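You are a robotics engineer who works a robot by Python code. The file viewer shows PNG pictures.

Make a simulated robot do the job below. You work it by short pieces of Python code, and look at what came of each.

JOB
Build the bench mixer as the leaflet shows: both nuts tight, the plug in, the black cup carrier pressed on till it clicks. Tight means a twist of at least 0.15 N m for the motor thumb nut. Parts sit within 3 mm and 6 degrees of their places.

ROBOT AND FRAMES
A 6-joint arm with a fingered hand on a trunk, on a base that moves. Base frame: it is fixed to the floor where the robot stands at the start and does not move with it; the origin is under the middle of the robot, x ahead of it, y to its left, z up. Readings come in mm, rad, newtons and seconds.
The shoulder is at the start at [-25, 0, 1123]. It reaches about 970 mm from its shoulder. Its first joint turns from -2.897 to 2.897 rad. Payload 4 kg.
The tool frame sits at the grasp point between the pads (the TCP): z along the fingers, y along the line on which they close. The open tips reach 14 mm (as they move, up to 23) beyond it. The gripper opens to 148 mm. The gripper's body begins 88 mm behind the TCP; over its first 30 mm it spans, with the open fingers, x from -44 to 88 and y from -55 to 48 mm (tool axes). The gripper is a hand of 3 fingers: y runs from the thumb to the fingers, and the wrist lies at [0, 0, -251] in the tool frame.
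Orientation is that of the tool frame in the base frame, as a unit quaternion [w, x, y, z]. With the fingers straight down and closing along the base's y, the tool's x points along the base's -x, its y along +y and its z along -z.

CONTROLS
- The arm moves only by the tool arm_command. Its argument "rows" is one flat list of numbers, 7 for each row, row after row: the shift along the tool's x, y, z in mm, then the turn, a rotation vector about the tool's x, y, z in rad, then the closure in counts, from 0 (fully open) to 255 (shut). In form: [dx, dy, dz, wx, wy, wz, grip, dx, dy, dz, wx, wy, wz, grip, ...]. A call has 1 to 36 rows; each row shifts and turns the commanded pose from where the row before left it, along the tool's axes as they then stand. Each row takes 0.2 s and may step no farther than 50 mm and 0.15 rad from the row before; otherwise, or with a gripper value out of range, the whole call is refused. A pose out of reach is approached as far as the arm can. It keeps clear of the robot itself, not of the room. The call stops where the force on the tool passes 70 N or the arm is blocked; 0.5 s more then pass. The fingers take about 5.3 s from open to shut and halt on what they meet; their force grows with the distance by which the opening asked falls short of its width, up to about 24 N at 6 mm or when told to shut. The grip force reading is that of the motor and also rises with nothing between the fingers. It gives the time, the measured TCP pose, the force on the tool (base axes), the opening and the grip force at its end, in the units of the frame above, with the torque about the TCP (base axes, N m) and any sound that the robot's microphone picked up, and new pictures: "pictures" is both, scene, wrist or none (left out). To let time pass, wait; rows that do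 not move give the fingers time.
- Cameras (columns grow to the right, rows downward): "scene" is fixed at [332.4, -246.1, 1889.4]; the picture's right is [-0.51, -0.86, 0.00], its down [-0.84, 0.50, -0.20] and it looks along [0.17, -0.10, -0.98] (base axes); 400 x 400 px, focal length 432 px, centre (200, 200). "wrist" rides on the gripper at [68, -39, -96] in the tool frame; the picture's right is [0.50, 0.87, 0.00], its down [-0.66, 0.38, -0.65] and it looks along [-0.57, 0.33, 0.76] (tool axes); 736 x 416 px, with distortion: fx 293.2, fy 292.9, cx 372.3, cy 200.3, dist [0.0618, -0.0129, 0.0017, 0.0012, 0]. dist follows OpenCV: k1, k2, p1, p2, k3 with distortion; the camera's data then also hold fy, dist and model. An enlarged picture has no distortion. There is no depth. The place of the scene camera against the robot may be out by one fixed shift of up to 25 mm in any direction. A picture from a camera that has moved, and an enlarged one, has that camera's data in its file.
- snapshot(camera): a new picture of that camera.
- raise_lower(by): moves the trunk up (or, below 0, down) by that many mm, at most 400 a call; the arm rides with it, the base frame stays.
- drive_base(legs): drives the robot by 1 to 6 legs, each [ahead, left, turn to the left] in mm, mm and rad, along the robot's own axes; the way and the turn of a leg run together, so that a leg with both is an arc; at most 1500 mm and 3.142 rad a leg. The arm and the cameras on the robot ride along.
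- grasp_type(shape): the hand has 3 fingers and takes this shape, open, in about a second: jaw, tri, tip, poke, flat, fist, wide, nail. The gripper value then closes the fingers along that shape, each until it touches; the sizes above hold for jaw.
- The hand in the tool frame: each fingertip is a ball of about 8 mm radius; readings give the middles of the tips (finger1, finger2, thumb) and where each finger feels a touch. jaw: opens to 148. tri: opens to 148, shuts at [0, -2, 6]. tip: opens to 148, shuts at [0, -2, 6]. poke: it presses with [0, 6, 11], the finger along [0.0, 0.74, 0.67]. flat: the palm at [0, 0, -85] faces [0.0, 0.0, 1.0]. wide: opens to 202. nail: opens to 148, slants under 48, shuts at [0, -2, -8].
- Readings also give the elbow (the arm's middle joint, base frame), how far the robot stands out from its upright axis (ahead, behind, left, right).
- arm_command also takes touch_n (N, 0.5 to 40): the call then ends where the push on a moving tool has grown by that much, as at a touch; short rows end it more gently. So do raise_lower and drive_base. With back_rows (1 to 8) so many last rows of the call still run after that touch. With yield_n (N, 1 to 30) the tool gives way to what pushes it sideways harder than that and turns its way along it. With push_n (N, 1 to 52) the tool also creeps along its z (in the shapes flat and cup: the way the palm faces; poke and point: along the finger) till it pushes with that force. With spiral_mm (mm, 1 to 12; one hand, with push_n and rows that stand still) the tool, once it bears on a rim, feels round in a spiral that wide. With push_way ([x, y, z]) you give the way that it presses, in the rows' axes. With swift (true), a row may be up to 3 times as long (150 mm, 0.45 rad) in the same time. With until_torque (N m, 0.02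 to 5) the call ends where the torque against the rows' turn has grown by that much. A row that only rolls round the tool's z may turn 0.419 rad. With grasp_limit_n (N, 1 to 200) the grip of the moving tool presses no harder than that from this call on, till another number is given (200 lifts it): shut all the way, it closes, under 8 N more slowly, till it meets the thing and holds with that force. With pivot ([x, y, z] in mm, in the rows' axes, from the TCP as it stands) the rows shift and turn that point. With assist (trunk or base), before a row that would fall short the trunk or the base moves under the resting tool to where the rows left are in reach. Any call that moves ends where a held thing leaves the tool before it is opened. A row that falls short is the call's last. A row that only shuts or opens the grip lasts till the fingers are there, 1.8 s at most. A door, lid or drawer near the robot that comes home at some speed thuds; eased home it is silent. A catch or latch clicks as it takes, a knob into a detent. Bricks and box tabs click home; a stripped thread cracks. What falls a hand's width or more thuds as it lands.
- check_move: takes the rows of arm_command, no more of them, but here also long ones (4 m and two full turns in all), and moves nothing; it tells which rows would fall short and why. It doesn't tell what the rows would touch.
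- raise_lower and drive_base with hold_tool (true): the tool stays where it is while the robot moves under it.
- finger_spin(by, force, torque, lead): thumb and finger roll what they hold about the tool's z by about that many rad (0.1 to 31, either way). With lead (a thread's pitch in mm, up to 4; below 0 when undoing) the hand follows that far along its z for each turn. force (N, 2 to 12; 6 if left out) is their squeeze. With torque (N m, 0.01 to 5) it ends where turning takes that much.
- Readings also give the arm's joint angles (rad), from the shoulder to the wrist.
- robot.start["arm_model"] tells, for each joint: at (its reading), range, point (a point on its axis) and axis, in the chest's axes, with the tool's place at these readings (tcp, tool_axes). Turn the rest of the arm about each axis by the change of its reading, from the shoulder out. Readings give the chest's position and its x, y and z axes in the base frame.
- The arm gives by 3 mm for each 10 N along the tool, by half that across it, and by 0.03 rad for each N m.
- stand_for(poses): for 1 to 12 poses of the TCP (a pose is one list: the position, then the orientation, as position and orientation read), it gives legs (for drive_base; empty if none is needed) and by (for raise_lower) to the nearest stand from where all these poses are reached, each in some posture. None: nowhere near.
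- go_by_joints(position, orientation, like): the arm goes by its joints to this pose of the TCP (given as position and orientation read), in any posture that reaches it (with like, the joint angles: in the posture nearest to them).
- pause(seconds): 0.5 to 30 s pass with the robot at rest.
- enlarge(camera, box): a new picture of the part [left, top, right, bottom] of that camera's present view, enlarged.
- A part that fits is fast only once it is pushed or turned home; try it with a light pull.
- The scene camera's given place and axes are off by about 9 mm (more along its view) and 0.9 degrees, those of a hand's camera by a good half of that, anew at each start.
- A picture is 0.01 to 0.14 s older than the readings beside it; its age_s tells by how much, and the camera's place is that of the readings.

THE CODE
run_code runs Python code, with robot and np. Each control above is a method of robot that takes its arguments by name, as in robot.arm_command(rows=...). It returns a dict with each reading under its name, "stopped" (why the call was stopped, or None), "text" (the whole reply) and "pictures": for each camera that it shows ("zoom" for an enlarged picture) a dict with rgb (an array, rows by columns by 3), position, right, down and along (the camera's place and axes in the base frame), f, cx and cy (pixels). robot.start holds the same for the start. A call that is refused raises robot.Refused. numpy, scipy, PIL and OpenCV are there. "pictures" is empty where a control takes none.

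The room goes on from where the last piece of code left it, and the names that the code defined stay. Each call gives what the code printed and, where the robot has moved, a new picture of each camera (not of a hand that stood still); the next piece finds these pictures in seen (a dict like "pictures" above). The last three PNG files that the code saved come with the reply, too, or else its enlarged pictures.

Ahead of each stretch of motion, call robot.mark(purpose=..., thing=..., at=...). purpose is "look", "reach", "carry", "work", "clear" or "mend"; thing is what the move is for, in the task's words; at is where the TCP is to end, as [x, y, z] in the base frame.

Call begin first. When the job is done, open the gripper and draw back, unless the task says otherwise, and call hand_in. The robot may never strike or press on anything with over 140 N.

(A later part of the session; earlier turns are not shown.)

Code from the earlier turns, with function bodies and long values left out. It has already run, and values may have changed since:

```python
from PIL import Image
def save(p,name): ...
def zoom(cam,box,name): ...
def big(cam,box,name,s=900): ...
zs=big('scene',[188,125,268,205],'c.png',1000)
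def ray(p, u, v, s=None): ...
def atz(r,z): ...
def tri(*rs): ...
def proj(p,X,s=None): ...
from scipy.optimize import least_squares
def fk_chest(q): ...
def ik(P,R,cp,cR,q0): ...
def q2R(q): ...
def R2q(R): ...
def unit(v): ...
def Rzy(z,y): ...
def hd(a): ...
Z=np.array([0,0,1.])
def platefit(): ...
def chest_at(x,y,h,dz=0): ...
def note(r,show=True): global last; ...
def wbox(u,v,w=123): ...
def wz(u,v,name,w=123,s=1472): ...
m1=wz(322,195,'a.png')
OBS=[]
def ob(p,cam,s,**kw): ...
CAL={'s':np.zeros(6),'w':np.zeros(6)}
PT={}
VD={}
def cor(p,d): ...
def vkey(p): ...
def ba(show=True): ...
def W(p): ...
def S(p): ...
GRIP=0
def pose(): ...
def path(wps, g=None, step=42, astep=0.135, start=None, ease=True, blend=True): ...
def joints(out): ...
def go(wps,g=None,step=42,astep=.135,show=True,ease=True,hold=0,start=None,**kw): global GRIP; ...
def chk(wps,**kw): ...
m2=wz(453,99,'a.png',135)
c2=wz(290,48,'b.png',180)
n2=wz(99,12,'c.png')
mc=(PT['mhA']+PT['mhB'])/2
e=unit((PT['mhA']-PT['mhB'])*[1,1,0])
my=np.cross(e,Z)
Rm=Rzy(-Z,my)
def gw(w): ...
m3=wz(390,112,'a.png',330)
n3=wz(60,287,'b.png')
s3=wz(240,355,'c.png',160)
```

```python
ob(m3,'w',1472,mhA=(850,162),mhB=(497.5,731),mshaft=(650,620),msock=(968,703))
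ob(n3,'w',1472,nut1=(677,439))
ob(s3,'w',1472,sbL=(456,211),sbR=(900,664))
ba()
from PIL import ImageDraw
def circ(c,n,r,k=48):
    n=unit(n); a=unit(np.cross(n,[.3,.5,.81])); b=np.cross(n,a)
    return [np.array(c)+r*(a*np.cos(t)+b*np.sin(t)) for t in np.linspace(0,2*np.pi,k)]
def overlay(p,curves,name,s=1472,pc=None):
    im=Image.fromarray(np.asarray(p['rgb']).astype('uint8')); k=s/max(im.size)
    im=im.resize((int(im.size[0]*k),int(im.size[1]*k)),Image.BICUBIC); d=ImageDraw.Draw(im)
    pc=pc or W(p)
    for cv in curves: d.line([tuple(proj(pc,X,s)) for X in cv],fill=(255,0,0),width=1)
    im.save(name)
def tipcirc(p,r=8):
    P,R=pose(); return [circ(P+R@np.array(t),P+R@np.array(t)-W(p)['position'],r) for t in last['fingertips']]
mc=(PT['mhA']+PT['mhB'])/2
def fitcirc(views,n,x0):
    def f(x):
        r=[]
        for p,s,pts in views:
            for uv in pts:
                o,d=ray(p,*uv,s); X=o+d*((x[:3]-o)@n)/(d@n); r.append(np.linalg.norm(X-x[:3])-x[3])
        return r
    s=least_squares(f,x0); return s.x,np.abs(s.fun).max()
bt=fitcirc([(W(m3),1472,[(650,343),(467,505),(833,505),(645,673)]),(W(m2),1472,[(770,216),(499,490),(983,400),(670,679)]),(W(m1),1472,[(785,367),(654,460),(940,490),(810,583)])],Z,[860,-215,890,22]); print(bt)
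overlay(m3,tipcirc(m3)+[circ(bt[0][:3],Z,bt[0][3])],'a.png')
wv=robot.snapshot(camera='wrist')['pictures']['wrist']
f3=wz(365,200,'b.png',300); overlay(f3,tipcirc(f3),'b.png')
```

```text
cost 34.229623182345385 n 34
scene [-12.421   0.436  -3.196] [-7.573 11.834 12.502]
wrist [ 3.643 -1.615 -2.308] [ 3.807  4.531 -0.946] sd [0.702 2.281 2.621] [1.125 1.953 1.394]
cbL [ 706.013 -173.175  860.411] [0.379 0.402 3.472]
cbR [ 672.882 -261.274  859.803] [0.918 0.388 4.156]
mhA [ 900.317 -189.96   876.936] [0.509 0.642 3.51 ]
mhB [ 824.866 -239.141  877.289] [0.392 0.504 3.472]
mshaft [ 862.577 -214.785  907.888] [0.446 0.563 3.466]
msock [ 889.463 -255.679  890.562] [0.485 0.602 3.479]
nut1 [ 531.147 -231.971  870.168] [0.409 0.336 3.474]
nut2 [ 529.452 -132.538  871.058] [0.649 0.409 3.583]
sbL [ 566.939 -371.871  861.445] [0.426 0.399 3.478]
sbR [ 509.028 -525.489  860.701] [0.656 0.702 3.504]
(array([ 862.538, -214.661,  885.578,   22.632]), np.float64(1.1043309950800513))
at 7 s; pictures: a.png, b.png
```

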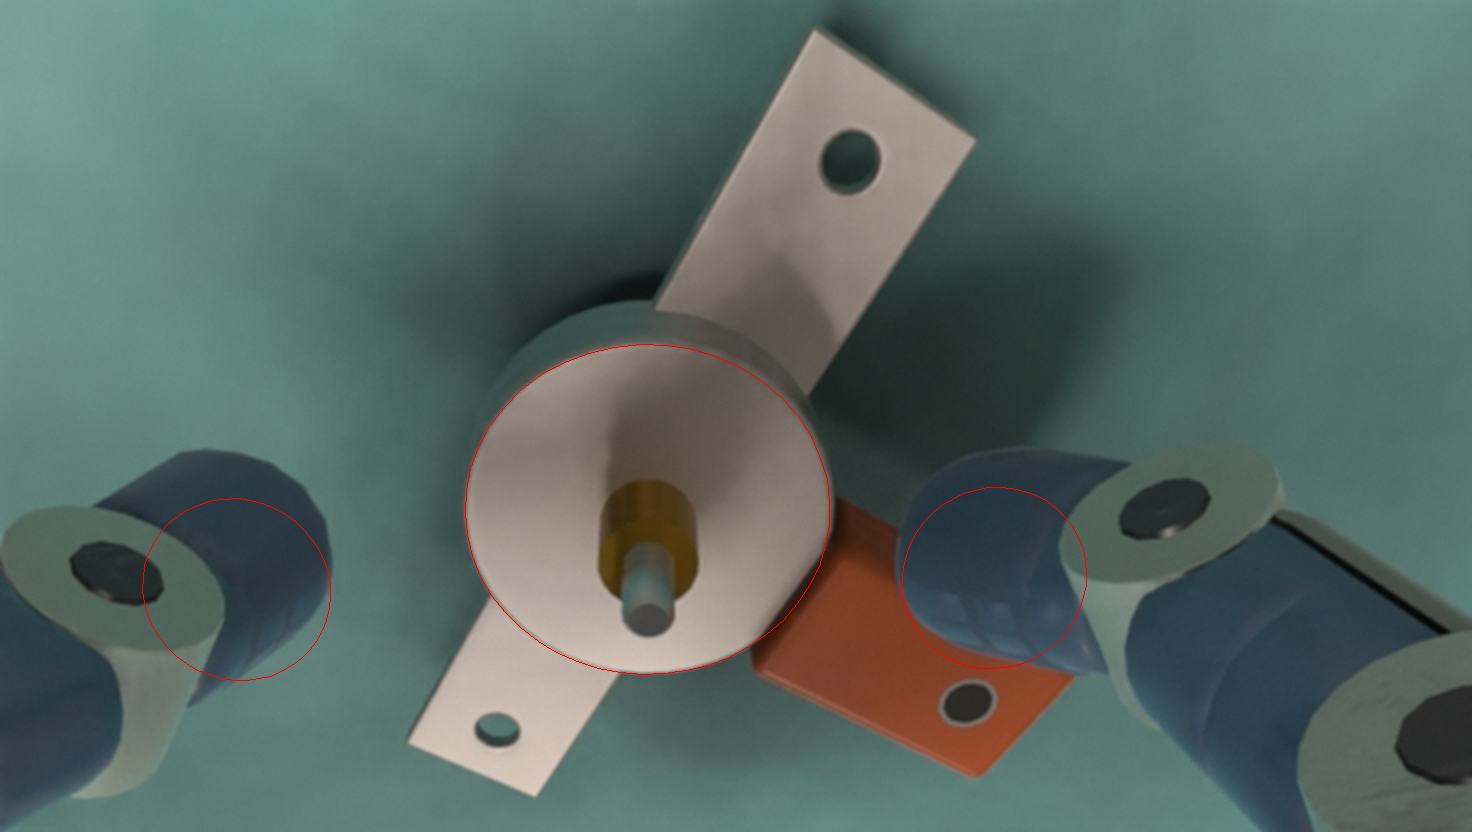

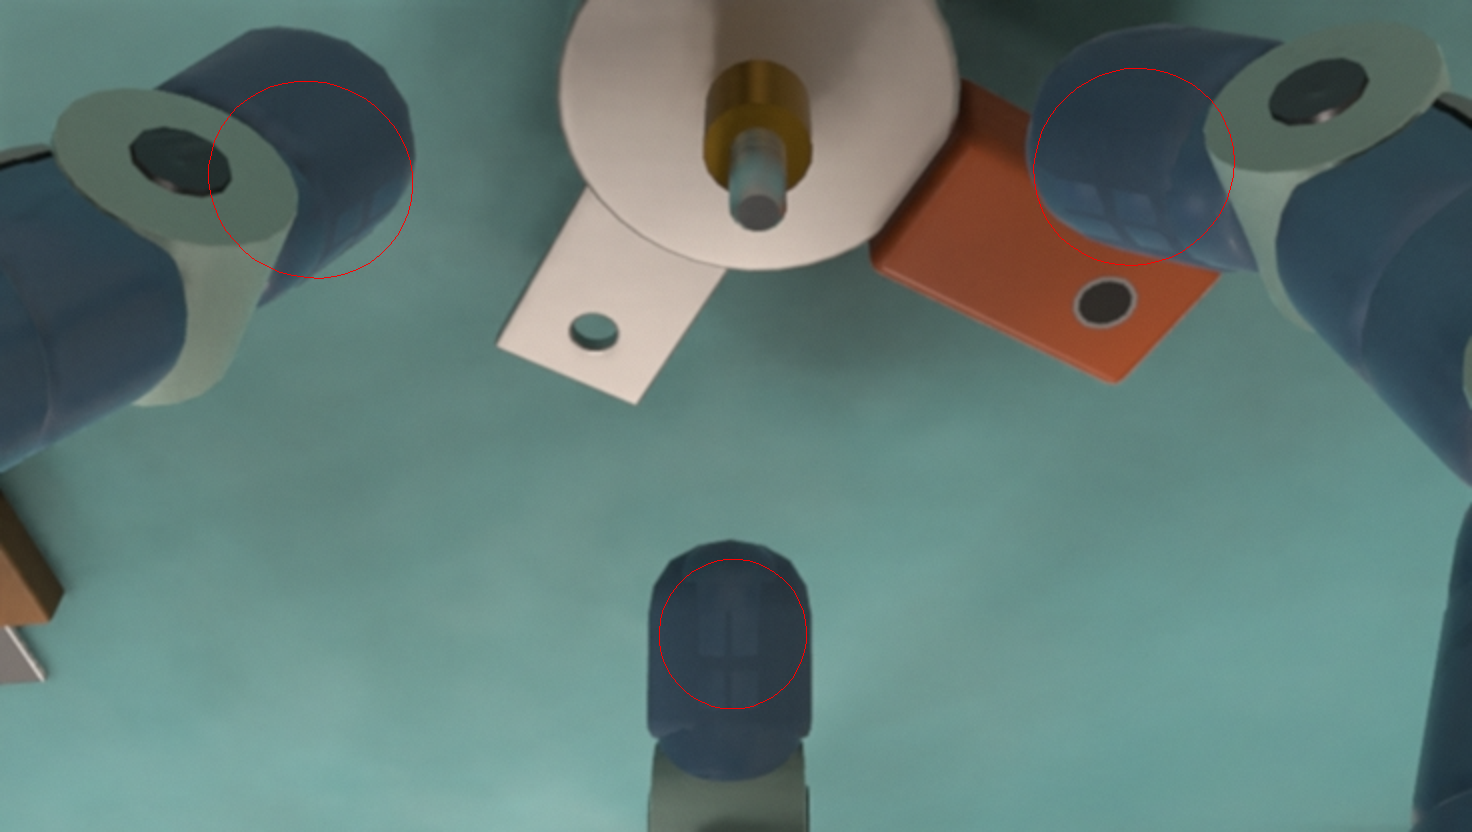

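```python
mc=(PT['mhA']+PT['mhB'])/2; e=unit((PT['mhA']-PT['mhB'])*[1,1,0]); my=np.cross(e,Z); Rm=Rzy(-Z,my)
robot.mark(purpose='reach',thing='motor',at=[862.6,-214.6,892])
go([(np.r_[mc[:2],892],Rm)],step=16);
m4=wz(390,112,'a.png',400); print({k:proj(W(m4),PT[k],1472).round() for k in PT})
```

```text
time_s: 8.4
position: [863.2, -215.4, 892.5]
orientation: [-0.001, 0.959, 0.283, 0.0]
wrist_force: [0.1, -0.5, -0.6]
torque: [0.02, 0.0, 0.01]
gripper_width: 61.8
grasp_force: 0.0
shape: jaw
fingertips: [[34.1, 19.2, 6.2], [-32.9, 19.2, 6.2], [-0.6, -38.6, 5.6]]
joint angles: [-0.138, 0.913, 0.0, 1.033, -0.017, 1.065, 0.799]
elbow: [552.7, -152.1, 1278.5]
joints allow a turn about the tool's z of: [2.094, -3.665]
trunk travel left (down, up): [-273.0, 44.0]
robot x, y, heading: [238.1, -87.1, -0.346]
stands out: [703.0, 279.0, 361.0, 260.0]
chest position: [188.2, -68.3, 1127.9]
chest axes: [[0.9328, -0.3343, -0.1343], [0.3374, 0.9414, 0.0], [0.1264, -0.0453, 0.9909]]
{'cbL': array([-368.,  758.]), 'cbR': array([ -46., 1084.]), 'mhA': array([845., 334.]), 'mhB': array([488., 859.]), 'mshaft': array([627., 820.]), 'msock': array([962., 858.]), 'nut1': array([-611., 1217.]), 'nut2': array([-1263.,   984.]), 'sbL': array([  11., 1362.]), 'sbR': array([ 219., 1521.])}
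at 8 s; pictures: scene, wrist, a.png
```

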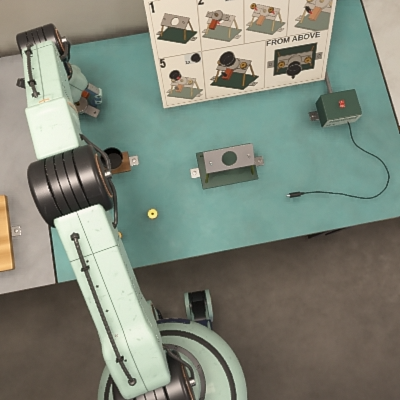

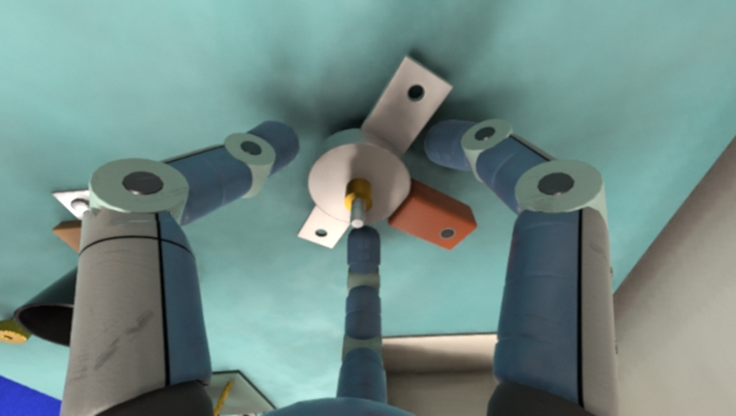

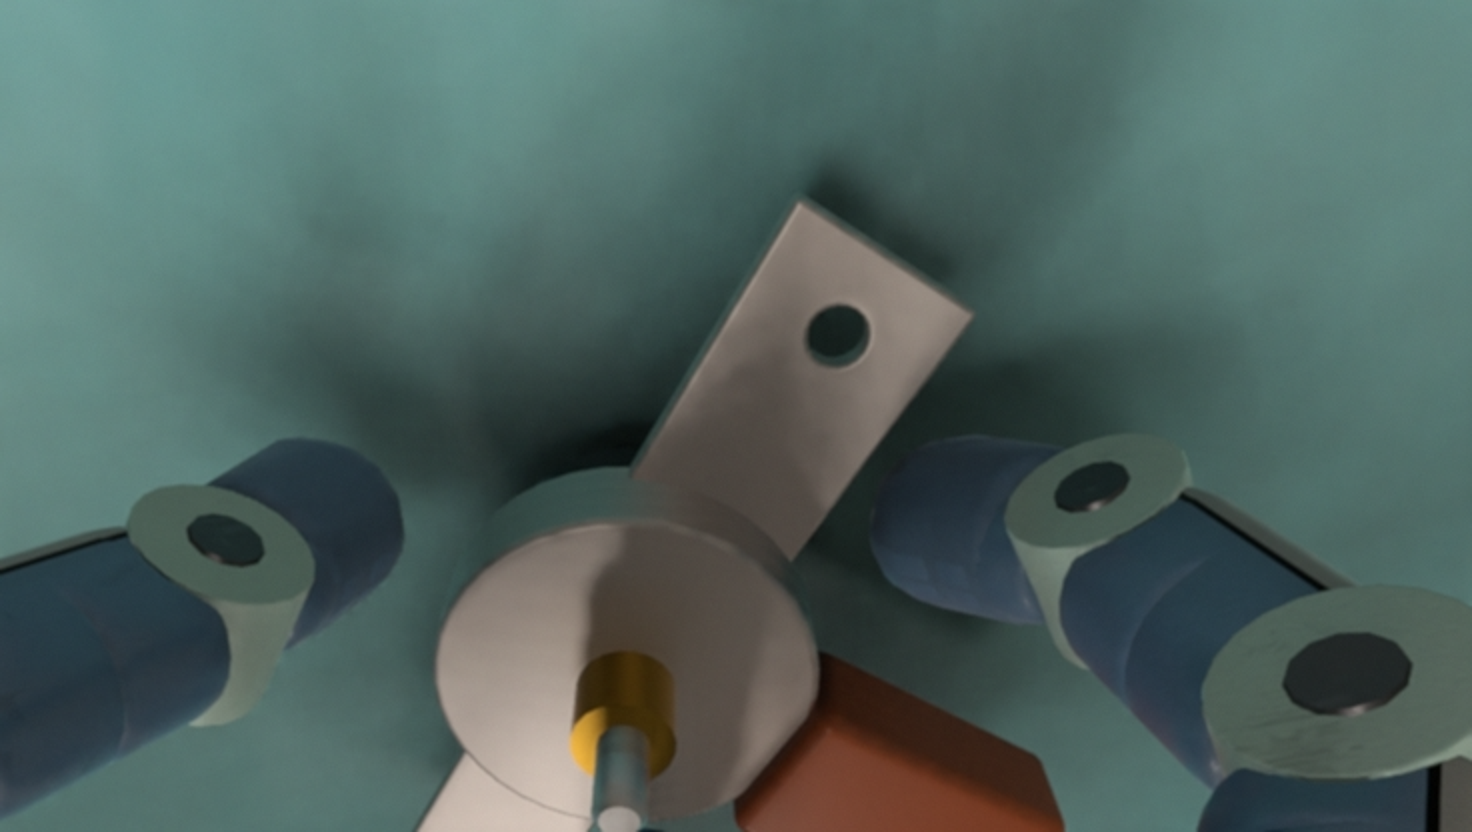

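```python
m4=wz(385,152,'a.png',380)
def grip(g,n=4,show=True,**kw):
    global GRIP
    GRIP=g
    return note(robot.arm_command(rows=[0,0,0,0,0,0,g]*n,**kw),show)
grip(255,2)
m5=wz(385,152,'b.png',380)
```

```text
time_s: 10.1
position: [863.0, -215.3, 892.6]
orientation: [-0.001, 0.959, 0.283, 0.0]
wrist_force: [-0.6, 0.7, 0.8]
mean force: [0.01, -0.17, 0.34]
torque: [0.01, -0.06, -0.02]
gripper_width: 41.1
grasp_force: 24.6
shape: jaw
fingertips: [[22.3, 12.3, 6.2], [-23.1, 14.5, 4.6], [0.3, -28.2, 5.8]]
touch: [[18.4, 10.8, 6.0], [-19.6, 12.1, 5.8], [-1.1, -24.0, 5.6]]
joint angles: [-0.138, 0.911, 0.0, 1.037, -0.019, 1.063, 0.799]
elbow: [552.7, -152.1, 1278.5]
joints allow a turn about the tool's z of: [2.094, -3.665]
trunk travel left (down, up): [-273.0, 44.0]
robot x, y, heading: [238.1, -87.1, -0.346]
stands out: [696.0, 279.0, 361.0, 260.0]
chest position: [188.1, -68.3, 1127.8]
chest axes: [[0.9329, -0.3343, -0.1343], [0.3373, 0.9414, 0.0], [0.1264, -0.0453, 0.9909]]
at 10 s; pictures: scene, wrist, a.png, b.png
```

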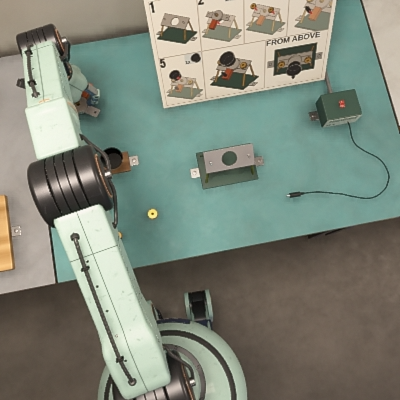

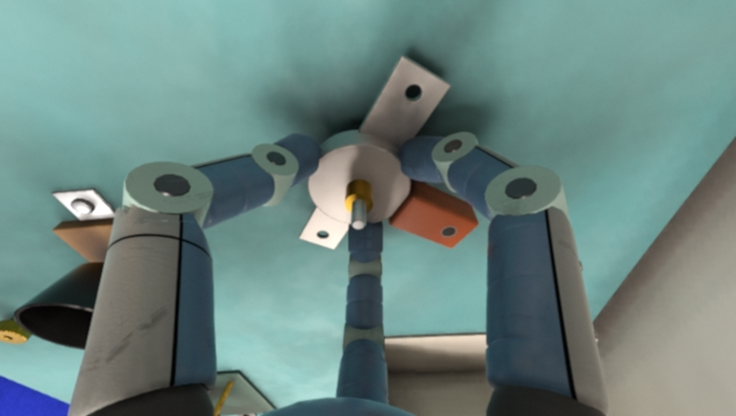

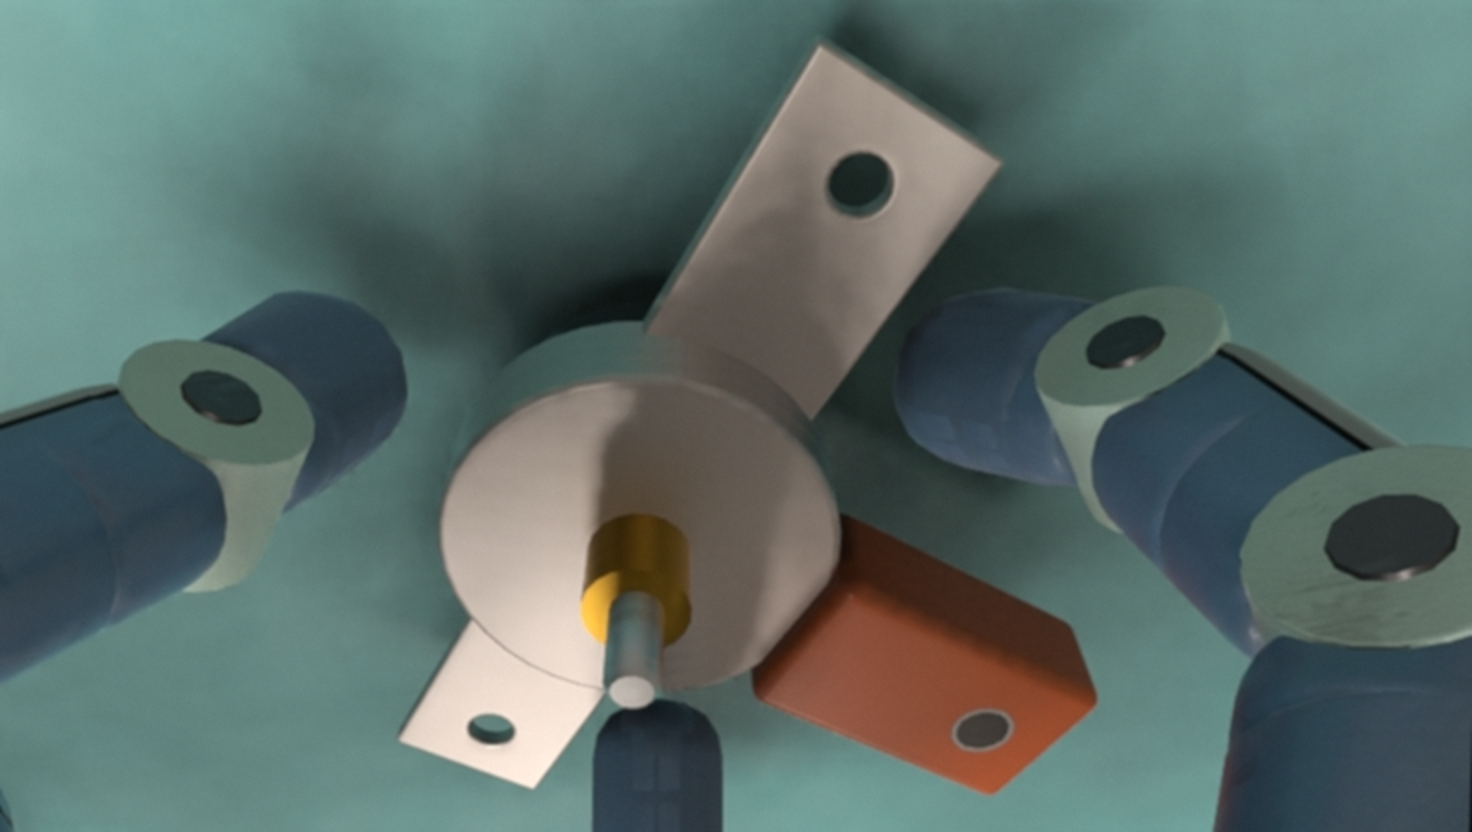

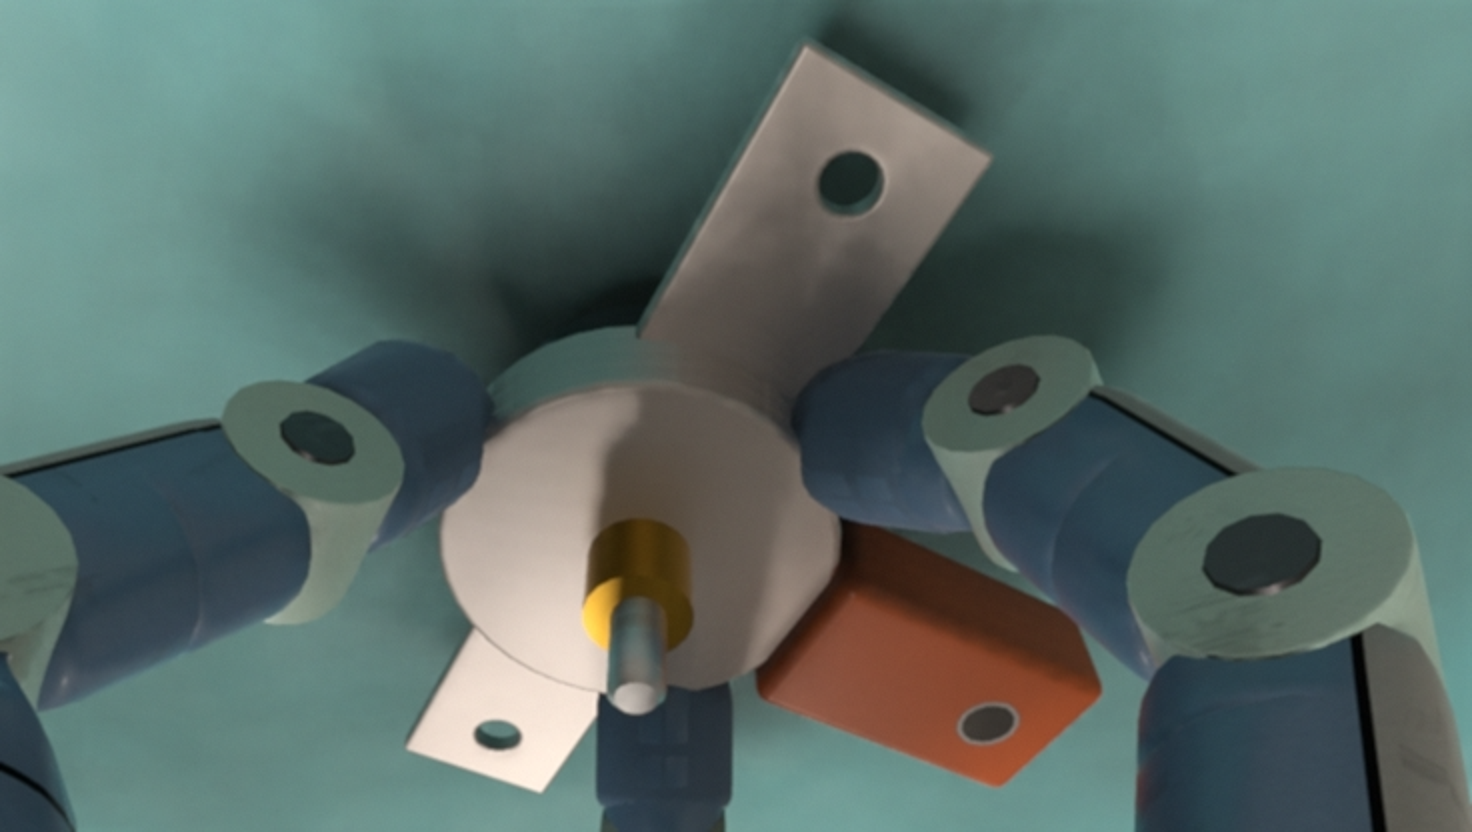

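```python
ob(m4,'w',1472,mhA=(861,185),mhB=(491.5,730),mshaft=(631.5,692),msock=(983,730))
ba()
zsc=S(zs)
def platefit():
    obs=[((-1,1),(193,347)),((1,1),(807,233)),((1,-1),(833,494)),((-1,-1),(231,604))]
    def f(x):
        c=x[:3]; yaw,th,a,b,sl=x[3:8]
        A_=hd(yaw); R_=-hd(yaw+90); U=A_*np.cos(th)+Z*np.sin(th); n=np.cross(R_,U)
        r=[]
        for (i,j),uv in obs: r+=list(proj(zsc,c+i*a*R_+j*b*U,1000)-uv)
        r+=list(proj(zsc,c,1000)-(517.5,419))
        r+=list(proj(zsc,c-45*R_+sl*n,1000)-(291,493)); r+=list(proj(zsc,c+45*R_+sl*n,1000)-(775,404))
        r+=list(.3*(proj(zsc,c-45*R_,1000)-(278,464))); r+=list(.3*(proj(zsc,c+45*R_,1000)-(756,376)))
        return r
    s=least_squares(f,[545,-451,935,-20,.5,55,25,14]); return s.x
x=platefit(); print(x)
A=hd(x[3]); L=hd(x[3]+90); th=x[4]; C=x[:3]; n=-A*np.sin(th)+Z*np.cos(th); U=A*np.cos(th)+Z*np.sin(th)
Rp=Rzy(-n,-U)
P,R=pose()
wps=[(P+[0,0,50],R),(np.array([740,-245,1035.]),Rzy(-Z,hd(-105))),(C+165*n,Rp)]
chk(wps+[(C+15*n,Rp)])
```

```text
cost 42.528961653945295 n 42
scene [-12.744   0.658  -3.535] [-7.271 12.085 12.073]
wrist [ 3.842 -1.42  -2.782] [ 3.721  4.415 -1.665] sd [0.666 2.263 2.613] [1.083 1.9   1.323]
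cbL [ 705.913 -173.086  860.919] [0.368 0.382 3.439]
cbR [ 672.805 -261.185  860.371] [0.914 0.382 4.104]
mhA [ 900.18  -189.79   877.521] [0.438 0.621 3.466]
mhB [ 824.841 -239.011  877.688] [0.35  0.489 3.434]
mshaft [ 862.43  -214.571  908.544] [0.395 0.548 3.43 ]
msock [ 889.367 -255.46   891.062] [0.413 0.587 3.439]
nut1 [ 531.093 -231.921  870.887] [0.383 0.331 3.436]
nut2 [ 529.368 -132.518  871.638] [0.616 0.397 3.569]
sbL [ 566.936 -371.781  862.121] [0.416 0.384 3.443]
sbR [ 509.098 -525.373  861.382] [0.643 0.647 3.468]
[ 537.75  -448.207  933.239  -20.75     0.623   57.345   25.571   16.005]
[ 863.    -215.3    913.568] [-0.137  0.878  0.     1.039 -0.019  1.092  0.797] 0.0 
[ 856.895 -216.774  947.186] [-0.134  0.818  0.     1.058 -0.018  1.133  0.834] 0.0 
[ 837.055 -221.565  962.09 ] [-0.12   0.742  0.     1.162 -0.016  1.104  0.955] 0.0 
[ 817.216 -226.355  976.994] [-0.105  0.671  0.     1.254 -0.015  1.084  1.075] 0.0 
[ 797.377 -231.146  991.898] [-0.089  0.603  0.     1.335 -0.013  1.07   1.194] 0.0 
[ 777.537 -235.936 1006.801] [-0.073  0.538  0.     1.408 -0.011  1.061  1.311] 0.0 
[ 757.698 -240.727 1021.705] [-0.055  0.476  0.     1.473 -0.008  1.058  1.427] 0.0 
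[ 737.579 -246.401 1035.267] [-0.032  0.414  0.     1.539 -0.     1.05   1.533] 0.0 
[ 715.15  -259.378 1037.742] [0.025 0.345 0.    1.647 0.054 0.972 1.571] 0.0 
[ 692.722 -272.354 1040.217] [0.086 0.282 0.    1.748 0.115 0.9   1.597] 0.0 
[ 670.293 -285.331 1042.691] [0.15  0.223 0.    1.84  0.183 0.834 1.611] 0.0 
[ 647.865 -298.308 1045.166] [0.218 0.168 0.    1.926 0.26  0.776 1.611] 0.0 
[ 625.436 -311.284 1047.641] [0.29  0.118 0.    2.005 0.347 0.726 1.598] 0.0 
[ 603.008 -324.261 1050.115] [0.367 0.073 0.    2.078 0.443 0.685 1.572] 0.0 
[ 580.579 -337.238 1052.59 ] [0.447 0.033 0.    2.143 0.547 0.654 1.535] 0.0 
[ 558.151 -350.215 1055.065] [ 0.53  -0.002  0.     2.202  0.655  0.635  1.491] 0.0 
[ 535.722 -363.191 1057.54 ] [ 0.617 -0.03   0.     2.255  0.765  0.626  1.445] 0.0 
[ 513.293 -376.168 1060.014] [ 0.705 -0.053  0.     2.301  0.87   0.626  1.401] 0.0 
[ 490.865 -389.145 1062.489] [ 0.794 -0.069  0.     2.34   0.969  0.635  1.364] 0.0 
[ 468.436 -402.122 1064.964] [ 0.883 -0.08   0.     2.373  1.057  0.649  1.338] 0.0 
[ 449.488 -414.767 1064.632] [ 0.957 -0.077  0.     2.398  1.14   0.658  1.316] 0.0 
[ 472.367 -423.436 1030.572] [0.881 0.031 0.    2.392 1.305 0.573 1.181] 0.0 
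[ 495.247 -432.104  996.512] [0.813 0.145 0.    2.37  1.496 0.516 1.02 ] 0.0 
[ 518.126 -440.772  962.452] [0.753 0.261 0.    2.333 1.69  0.484 0.856] 0.0 
[ 529.566 -445.106  945.422] [0.726 0.319 0.    2.308 1.781 0.476 0.78 ] 0.0 
25 every row is in reach
fingertips at the last pose, as now bent (base frame): [[518.0, -464.0, 932.0], [531.0, -421.0, 932.0], [556.0, -455.0, 957.0]]
at 10 s; pictures: scene, wrist
```

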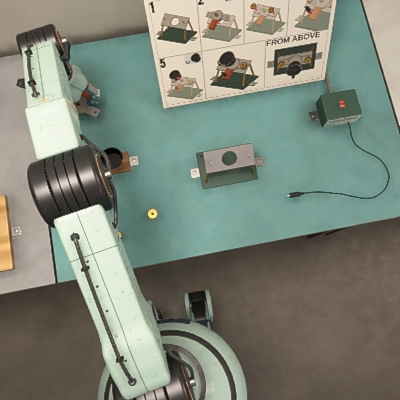

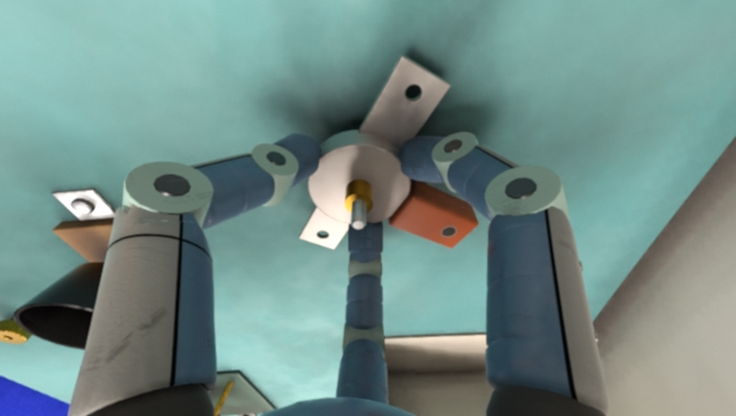

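```python
wv=robot.snapshot(camera='wrist')['pictures']['wrist']
P,R=pose()
CT=R.T@(wv['position']-P); CM=R.T@np.c_[wv['right'],wv['down'],wv['along']]
def camat(P,R):
    q=dict(wv); q['position']=P+R@CT; q['right'],q['down'],q['along']=(R@CM).T; return W(q)
wps=[(P+[0,0,50],R),(np.array([740,-245,1035.]),Rzy(-Z,hd(-105))),(C+130*n,Rp)]
out,_=path(wps+[(C+50*n,Rp)])
for i,(p,r) in enumerate(out):
    c=camat(p,r); print(i,p.round(),[proj(c,X).round() for X in (C+45*L+16*n,C-45*L+16*n,PT['nut1'],PT['nut2'],PT['sbL'])])
```

```text
0 [ 863. -215.  913.] [array([165., 463.]), array([207., 478.]), array([ 30., 314.]), array([-139.,  247.]), array([198., 354.])]
1 [ 858. -217.  947.] [array([198., 420.]), array([234., 440.]), array([ 78., 284.]), array([-63., 221.]), array([223., 325.])]
2 [ 838. -221.  961.] [array([256., 404.]), array([290., 426.]), array([139., 282.]), array([ 18., 231.]), array([269., 316.])]
3 [ 819. -226.  975.] [array([305., 388.]), array([340., 410.]), array([188., 277.]), array([ 81., 235.]), array([308., 304.])]
4 [ 800. -231.  990.] [array([348., 370.]), array([385., 393.]), array([228., 269.]), array([131., 235.]), array([343., 290.])]
5 [ 781. -235. 1004.] [array([387., 350.]), array([426., 374.]), array([262., 259.]), array([172., 233.]), array([374., 273.])]
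6 [ 761. -240. 1019.] [array([421., 328.]), array([465., 352.]), array([290., 248.]), array([205., 228.]), array([401., 254.])]
7 [ 742. -244. 1033.] [array([452., 303.]), array([502., 327.]), array([314., 235.]), array([232., 221.]), array([424., 232.])]
8 [ 722. -257. 1035.] [array([478., 295.]), array([539., 320.]), array([326., 234.]), array([244., 226.]), array([441., 223.])]
9 [ 702. -270. 1036.] [array([500., 284.]), array([576., 311.]), array([336., 234.]), array([254., 231.]), array([455., 212.])]
10 [ 681. -283. 1036.] [array([519., 269.]), array([613., 295.]), array([343., 232.]), array([262., 236.]), array([465., 199.])]
11 [ 661. -296. 1036.] [array([533., 250.]), array([648., 272.]), array([348., 231.]), array([269., 241.]), array([470., 184.])]
12 [ 641. -309. 1036.] [array([538., 225.]), array([677., 241.]), array([351., 229.]), array([275., 246.]), array([470., 168.])]
13 [ 620. -322. 1037.] [array([534., 199.]), array([696., 201.]), array([351., 227.]), array([281., 252.]), array([465., 152.])]
14 [ 600. -335. 1037.] [array([520., 171.]), array([699., 154.]), array([351., 227.]), array([286., 258.]), array([454., 138.])]
15 [ 579. -349. 1037.] [array([496., 147.]), array([684., 105.]), array([350., 228.]), array([292., 265.]), array([440., 128.])]
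16 [ 559. -362. 1038.] [array([465., 129.]), array([647.,  61.]), array([349., 231.]), array([299., 273.]), array([423., 122.])]
17 [ 539. -375. 1038.] [array([431., 118.]), array([595.,  29.]), array([348., 236.]), array([307., 282.]), array([406., 121.])]
18 [ 518. -388. 1038.] [array([398., 117.]), array([535.,  12.]), array([349., 242.]), array([316., 292.]), array([390., 124.])]
19 [ 498. -401. 1038.] [array([370., 123.]), array([475.,  11.]), array([352., 251.]), array([326., 302.]), array([376., 133.])]
20 [ 478. -414. 1039.] [array([347., 135.]), array([424.,  24.]), array([356., 260.]), array([339., 314.]), array([367., 145.])]
21 [ 477. -425. 1023.] [array([337., 156.]), array([403.,  42.]), array([359., 279.]), array([345., 334.]), array([363., 161.])]
22 [ 499. -434.  990.] [array([331., 190.]), array([410.,  63.]), array([358., 311.]), array([343., 367.]), array([362., 185.])]
23 [ 510. -438.  974.] [array([327., 211.]), array([415.,  78.]), array([357., 329.]), array([341., 387.]), array([361., 198.])]
at 10 s; pictures: none, as the robot has not moved
```

```python
robot.mark(purpose='carry',thing='motor',at=[float(v) for v in C+16*n])
Pm,Rmid=out[16]
go([wps[0],wps[1],(Pm+[0,0,12],Rmid)]);
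```

```text
time_s: 14.0
position: [561.9, -362.5, 1048.0]
orientation: [-0.121, 0.764, -0.608, 0.18]
wrist_force: [-0.6, 0.3, -1.3]
torque: [0.01, 0.01, 0.0]
gripper_width: 41.1
grasp_force: 23.9
shape: jaw
fingertips: [[22.3, 12.3, 6.2], [-23.9, 13.6, 4.5], [-0.6, -28.6, 4.5]]
touch: [[18.3, 11.4, 6.9], [-20.2, 11.6, 5.9], [-0.9, -24.3, 5.7]]
joint angles: [0.539, 0.03, 0.0, 2.194, 0.703, 0.602, 1.496]
elbow: [295.2, -132.1, 1485.4]
joints allow a turn about the tool's z of: [1.396, -4.363]
trunk travel left (down, up): [-273.0, 44.0]
robot x, y, heading: [238.1, -87.1, -0.346]
stands out: [441.0, 279.0, 361.0, 260.0]
chest position: [188.3, -68.3, 1127.9]
chest axes: [[0.9328, -0.3343, -0.1344], [0.3373, 0.9414, 0.0], [0.1265, -0.0453, 0.9909]]
at 14 s; pictures: scene, wrist
```

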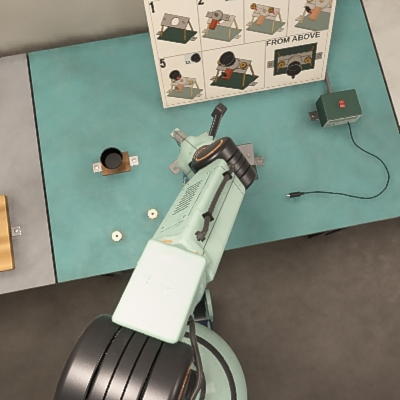

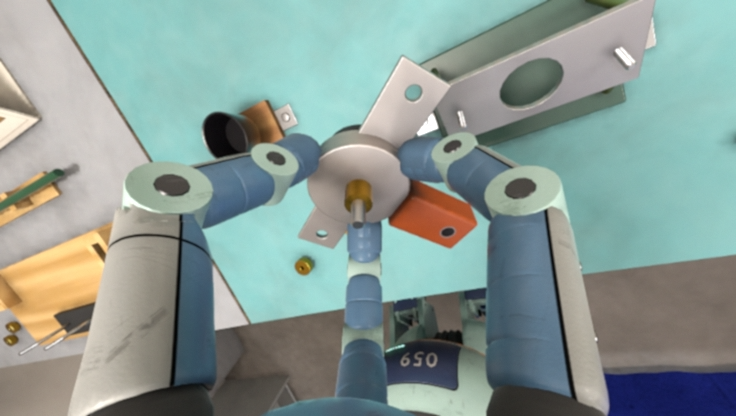

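```python
s6=wz(550,78,'a.png',275); n6=wz(304,266,'b.png'); c6=wz(252,130,'c.png')
for p in (s6,n6,c6): print({k:proj(W(p),PT[k],1472).round() for k in ('nut2','cbR','sbL')})
print([proj(W(s6),X,1472).round() for X in (C+45*L+16*n,C-45*L+16*n)])
```

```text
{'nut2': array([-561., 1443.]), 'cbR': array([-645.,  623.]), 'sbL': array([ 98., 647.])}
{'nut2': array([716., 468.]), 'cbR': array([  530., -1344.]), 'sbL': array([ 2172., -1290.])}
{'nut2': array([1325., 2085.]), 'cbR': array([1139.,  277.]), 'sbL': array([2778.,  331.])}
[array([318., 691.]), array([1182.,  380.])]
at 14 s; pictures: a.png, b.png, c.png
```

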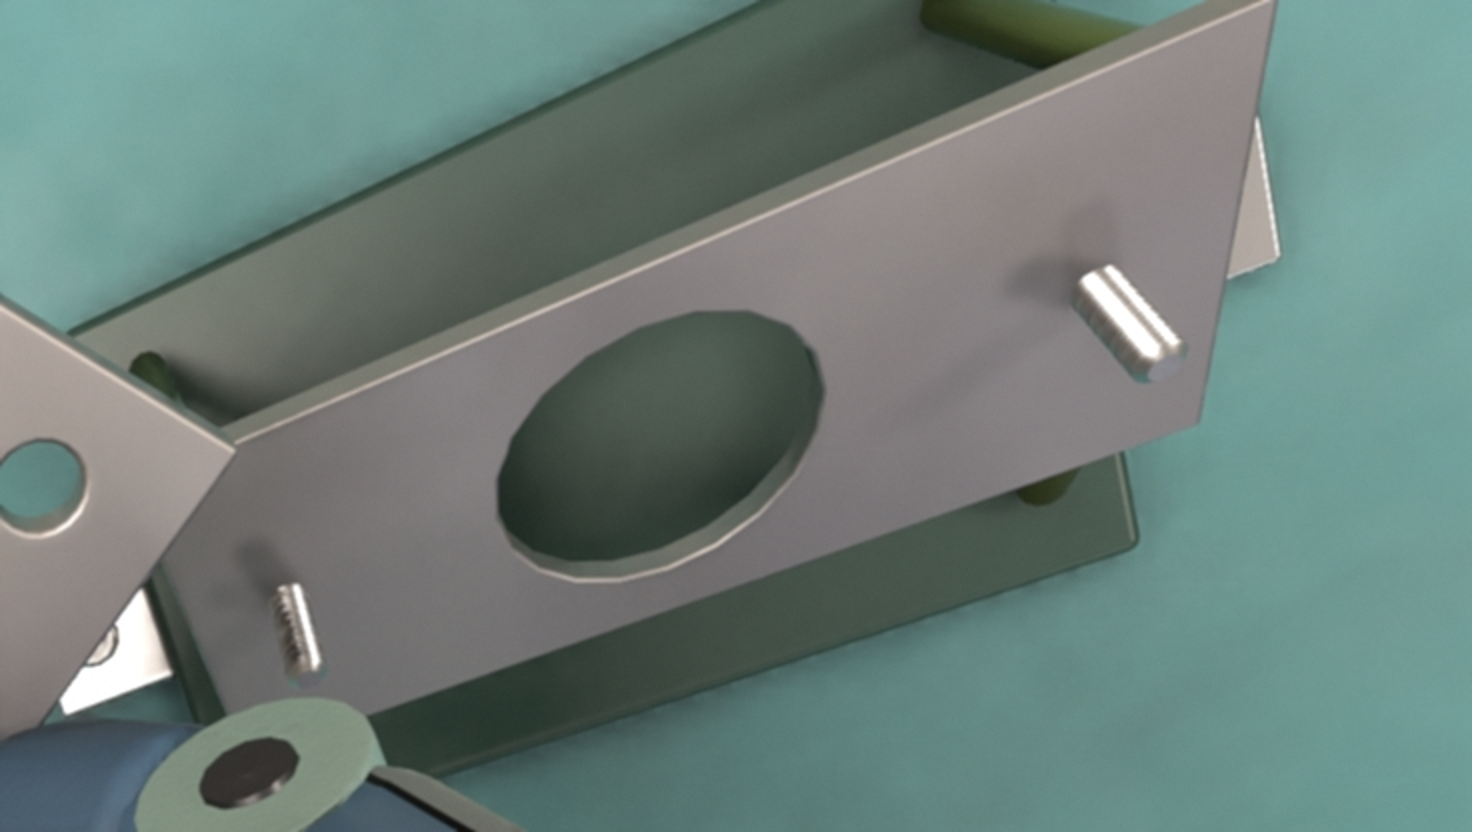

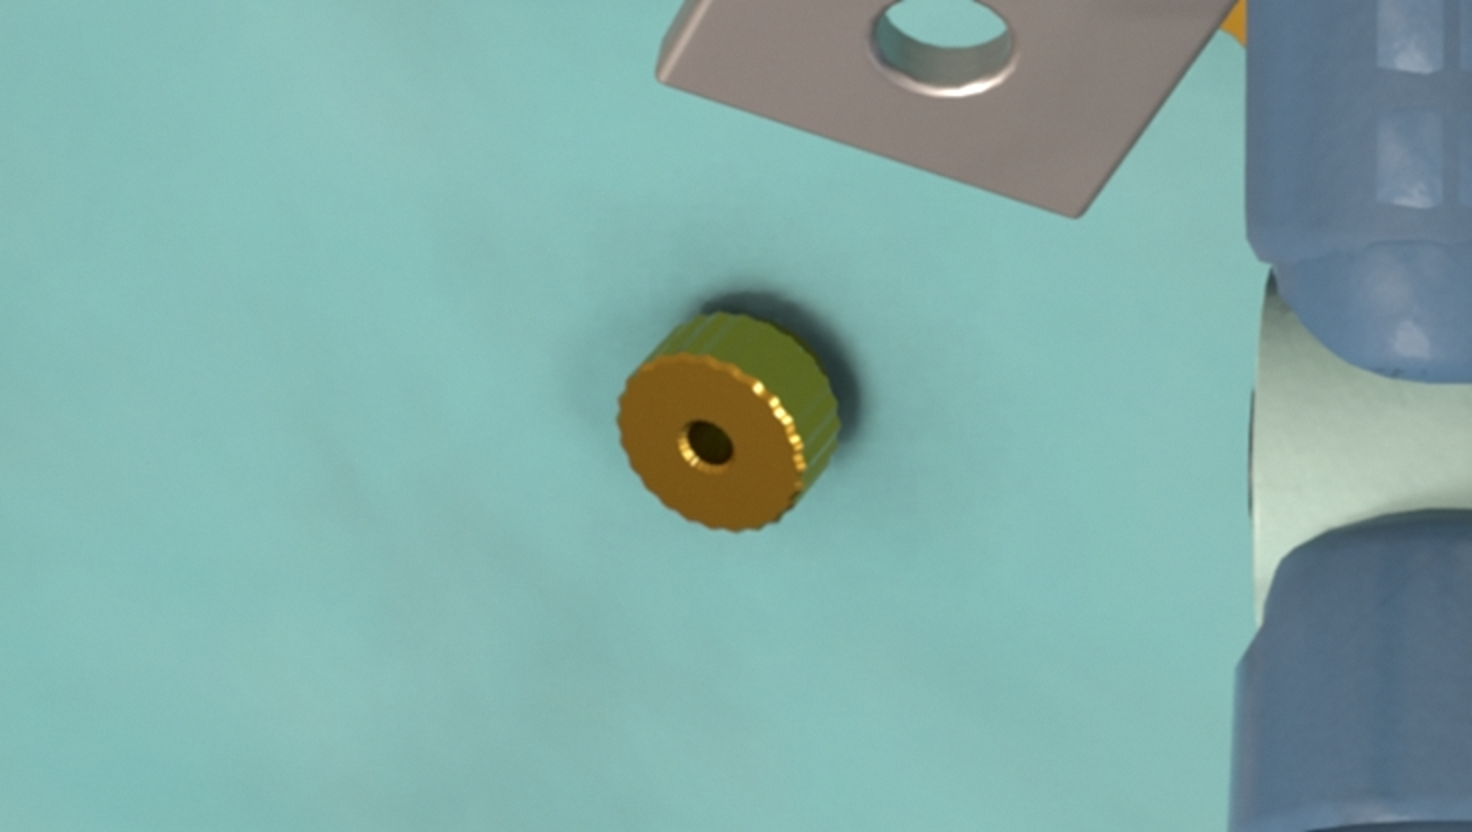

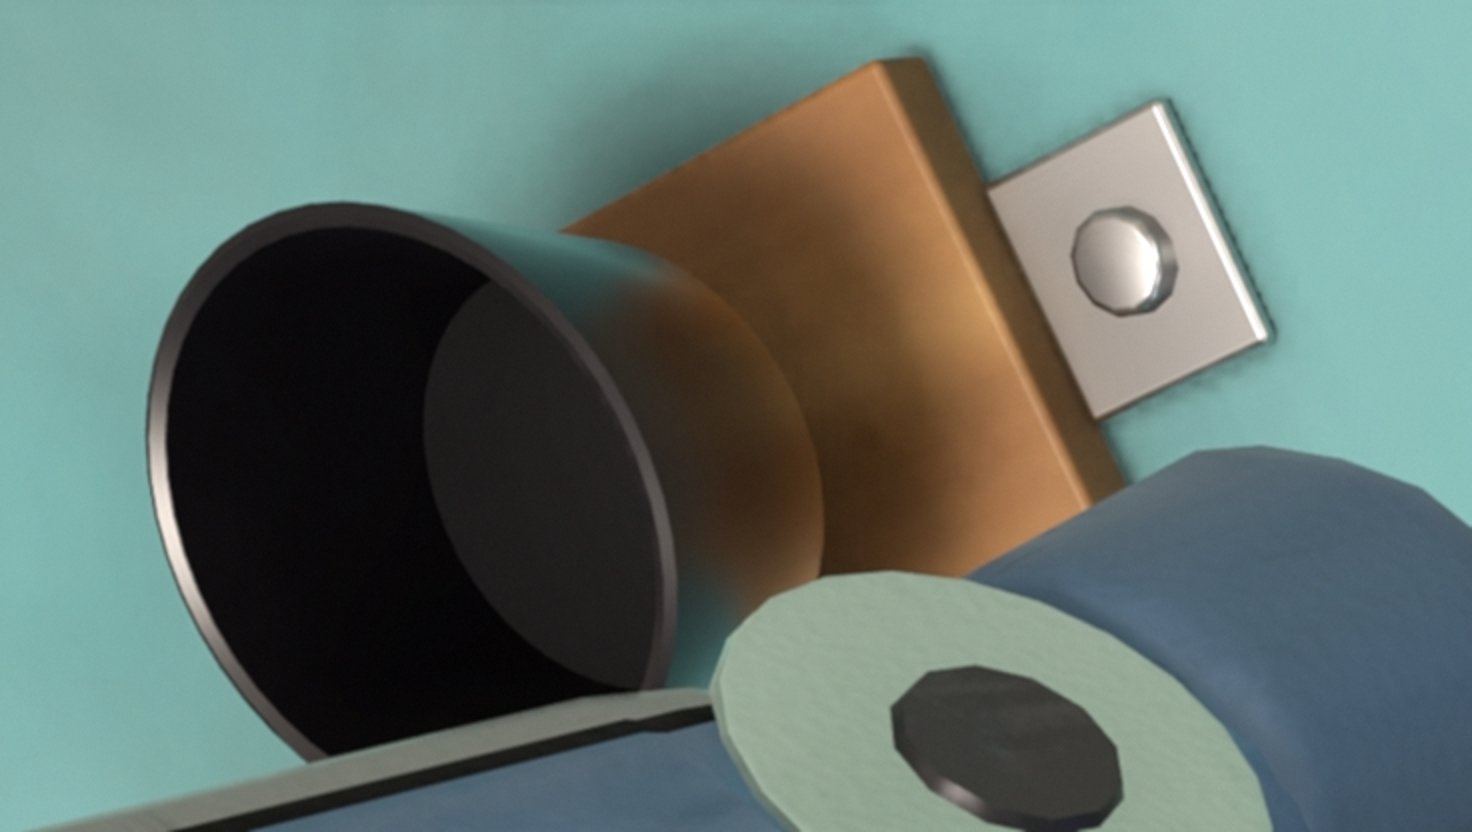

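```python
ob(s6,'w',1472,stL=(307,677),stR=(1166,366),pFR=(1199,422),pBR=(1275,1))
ob(n6,'w',1472,nut2=(707,447))
ob(c6,'w',1472,cbR=(1116,264))
ba()
def platefit2(x0=None):
    def model(x):
        c=x[:3]; yaw,th,a,b,sl,hs=x[3:9]
        A_=hd(yaw); R_=-hd(yaw+90); U=A_*np.cos(th)+Z*np.sin(th); n=np.cross(R_,U)
        return dict(pBL=c-a*R_+b*U,pBR=c+a*R_+b*U,pFR=c+a*R_-b*U,pFL=c-a*R_-b*U,stL=c-hs*R_+sl*n,stR=c+hs*R_+sl*n)
    ol=[(cor(p,CAL[cam]+(VD.get(vkey(p),0) if cam=='w' else 0)),s,k,uv) for p,cam,s,k,uv in OBS if k in ('pBL','pBR','pFR','pFL','stL','stR')]
    def f(x):
        m=model(x); return np.concatenate([proj(p,m[k],s)-uv for p,s,k,uv in ol])
    s=least_squares(f,[538,-448,933,-20,.6,57,25,16,45]); print(s.x,np.degrees(s.x[4]),np.abs(s.fun).max()); return s.x
x=platefit2()
m6=wz(385,152,'a.png',380)
```

```text
cost 52.68695438202613 n 50
scene [-13.309   4.984  -5.769] [-2.328 12.23  12.753]
wrist [ 4.013  1.351 -5.834] [ 3.375  4.061 -1.108] sd [0.603 0.861 1.193] [0.968 1.609 1.285]
cbL [ 706.128 -173.12   865.069] [0.34  0.282 1.338]
cbR [ 672.587 -261.042  865.776] [0.38  0.236 1.492]
mhA [ 900.262 -189.909  881.939] [0.418 0.503 1.273]
mhB [ 824.968 -239.066  881.998] [0.331 0.389 1.279]
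mshaft [ 862.539 -214.647  912.84 ] [0.376 0.437 1.286]
msock [ 889.433 -255.503  895.427] [0.39  0.488 1.285]
nut1 [ 531.275 -231.806  875.024] [0.337 0.282 1.291]
nut2 [ 529.798 -132.554  874.706] [0.398 0.363 1.395]
pBR [ 536.664 -508.271  952.2  ] [0.501 0.597 1.908]
pFR [ 498.11  -494.324  921.114] [0.508 0.546 1.855]
sbL [ 567.086 -371.559  866.353] [0.376 0.322 1.288]
sbR [ 509.293 -524.862  865.71 ] [0.588 0.553 1.307]
stL [ 545.124 -402.597  948.881] [0.402 0.376 1.729]
stR [ 513.098 -486.589  949.298] [0.495 0.523 1.814]
[ 537.752 -447.86   936.286  -20.817    0.623   57.349   25.298   15.853   44.975] 35.69915711205938 2.384225681993655
at 14 s; pictures: a.png
```

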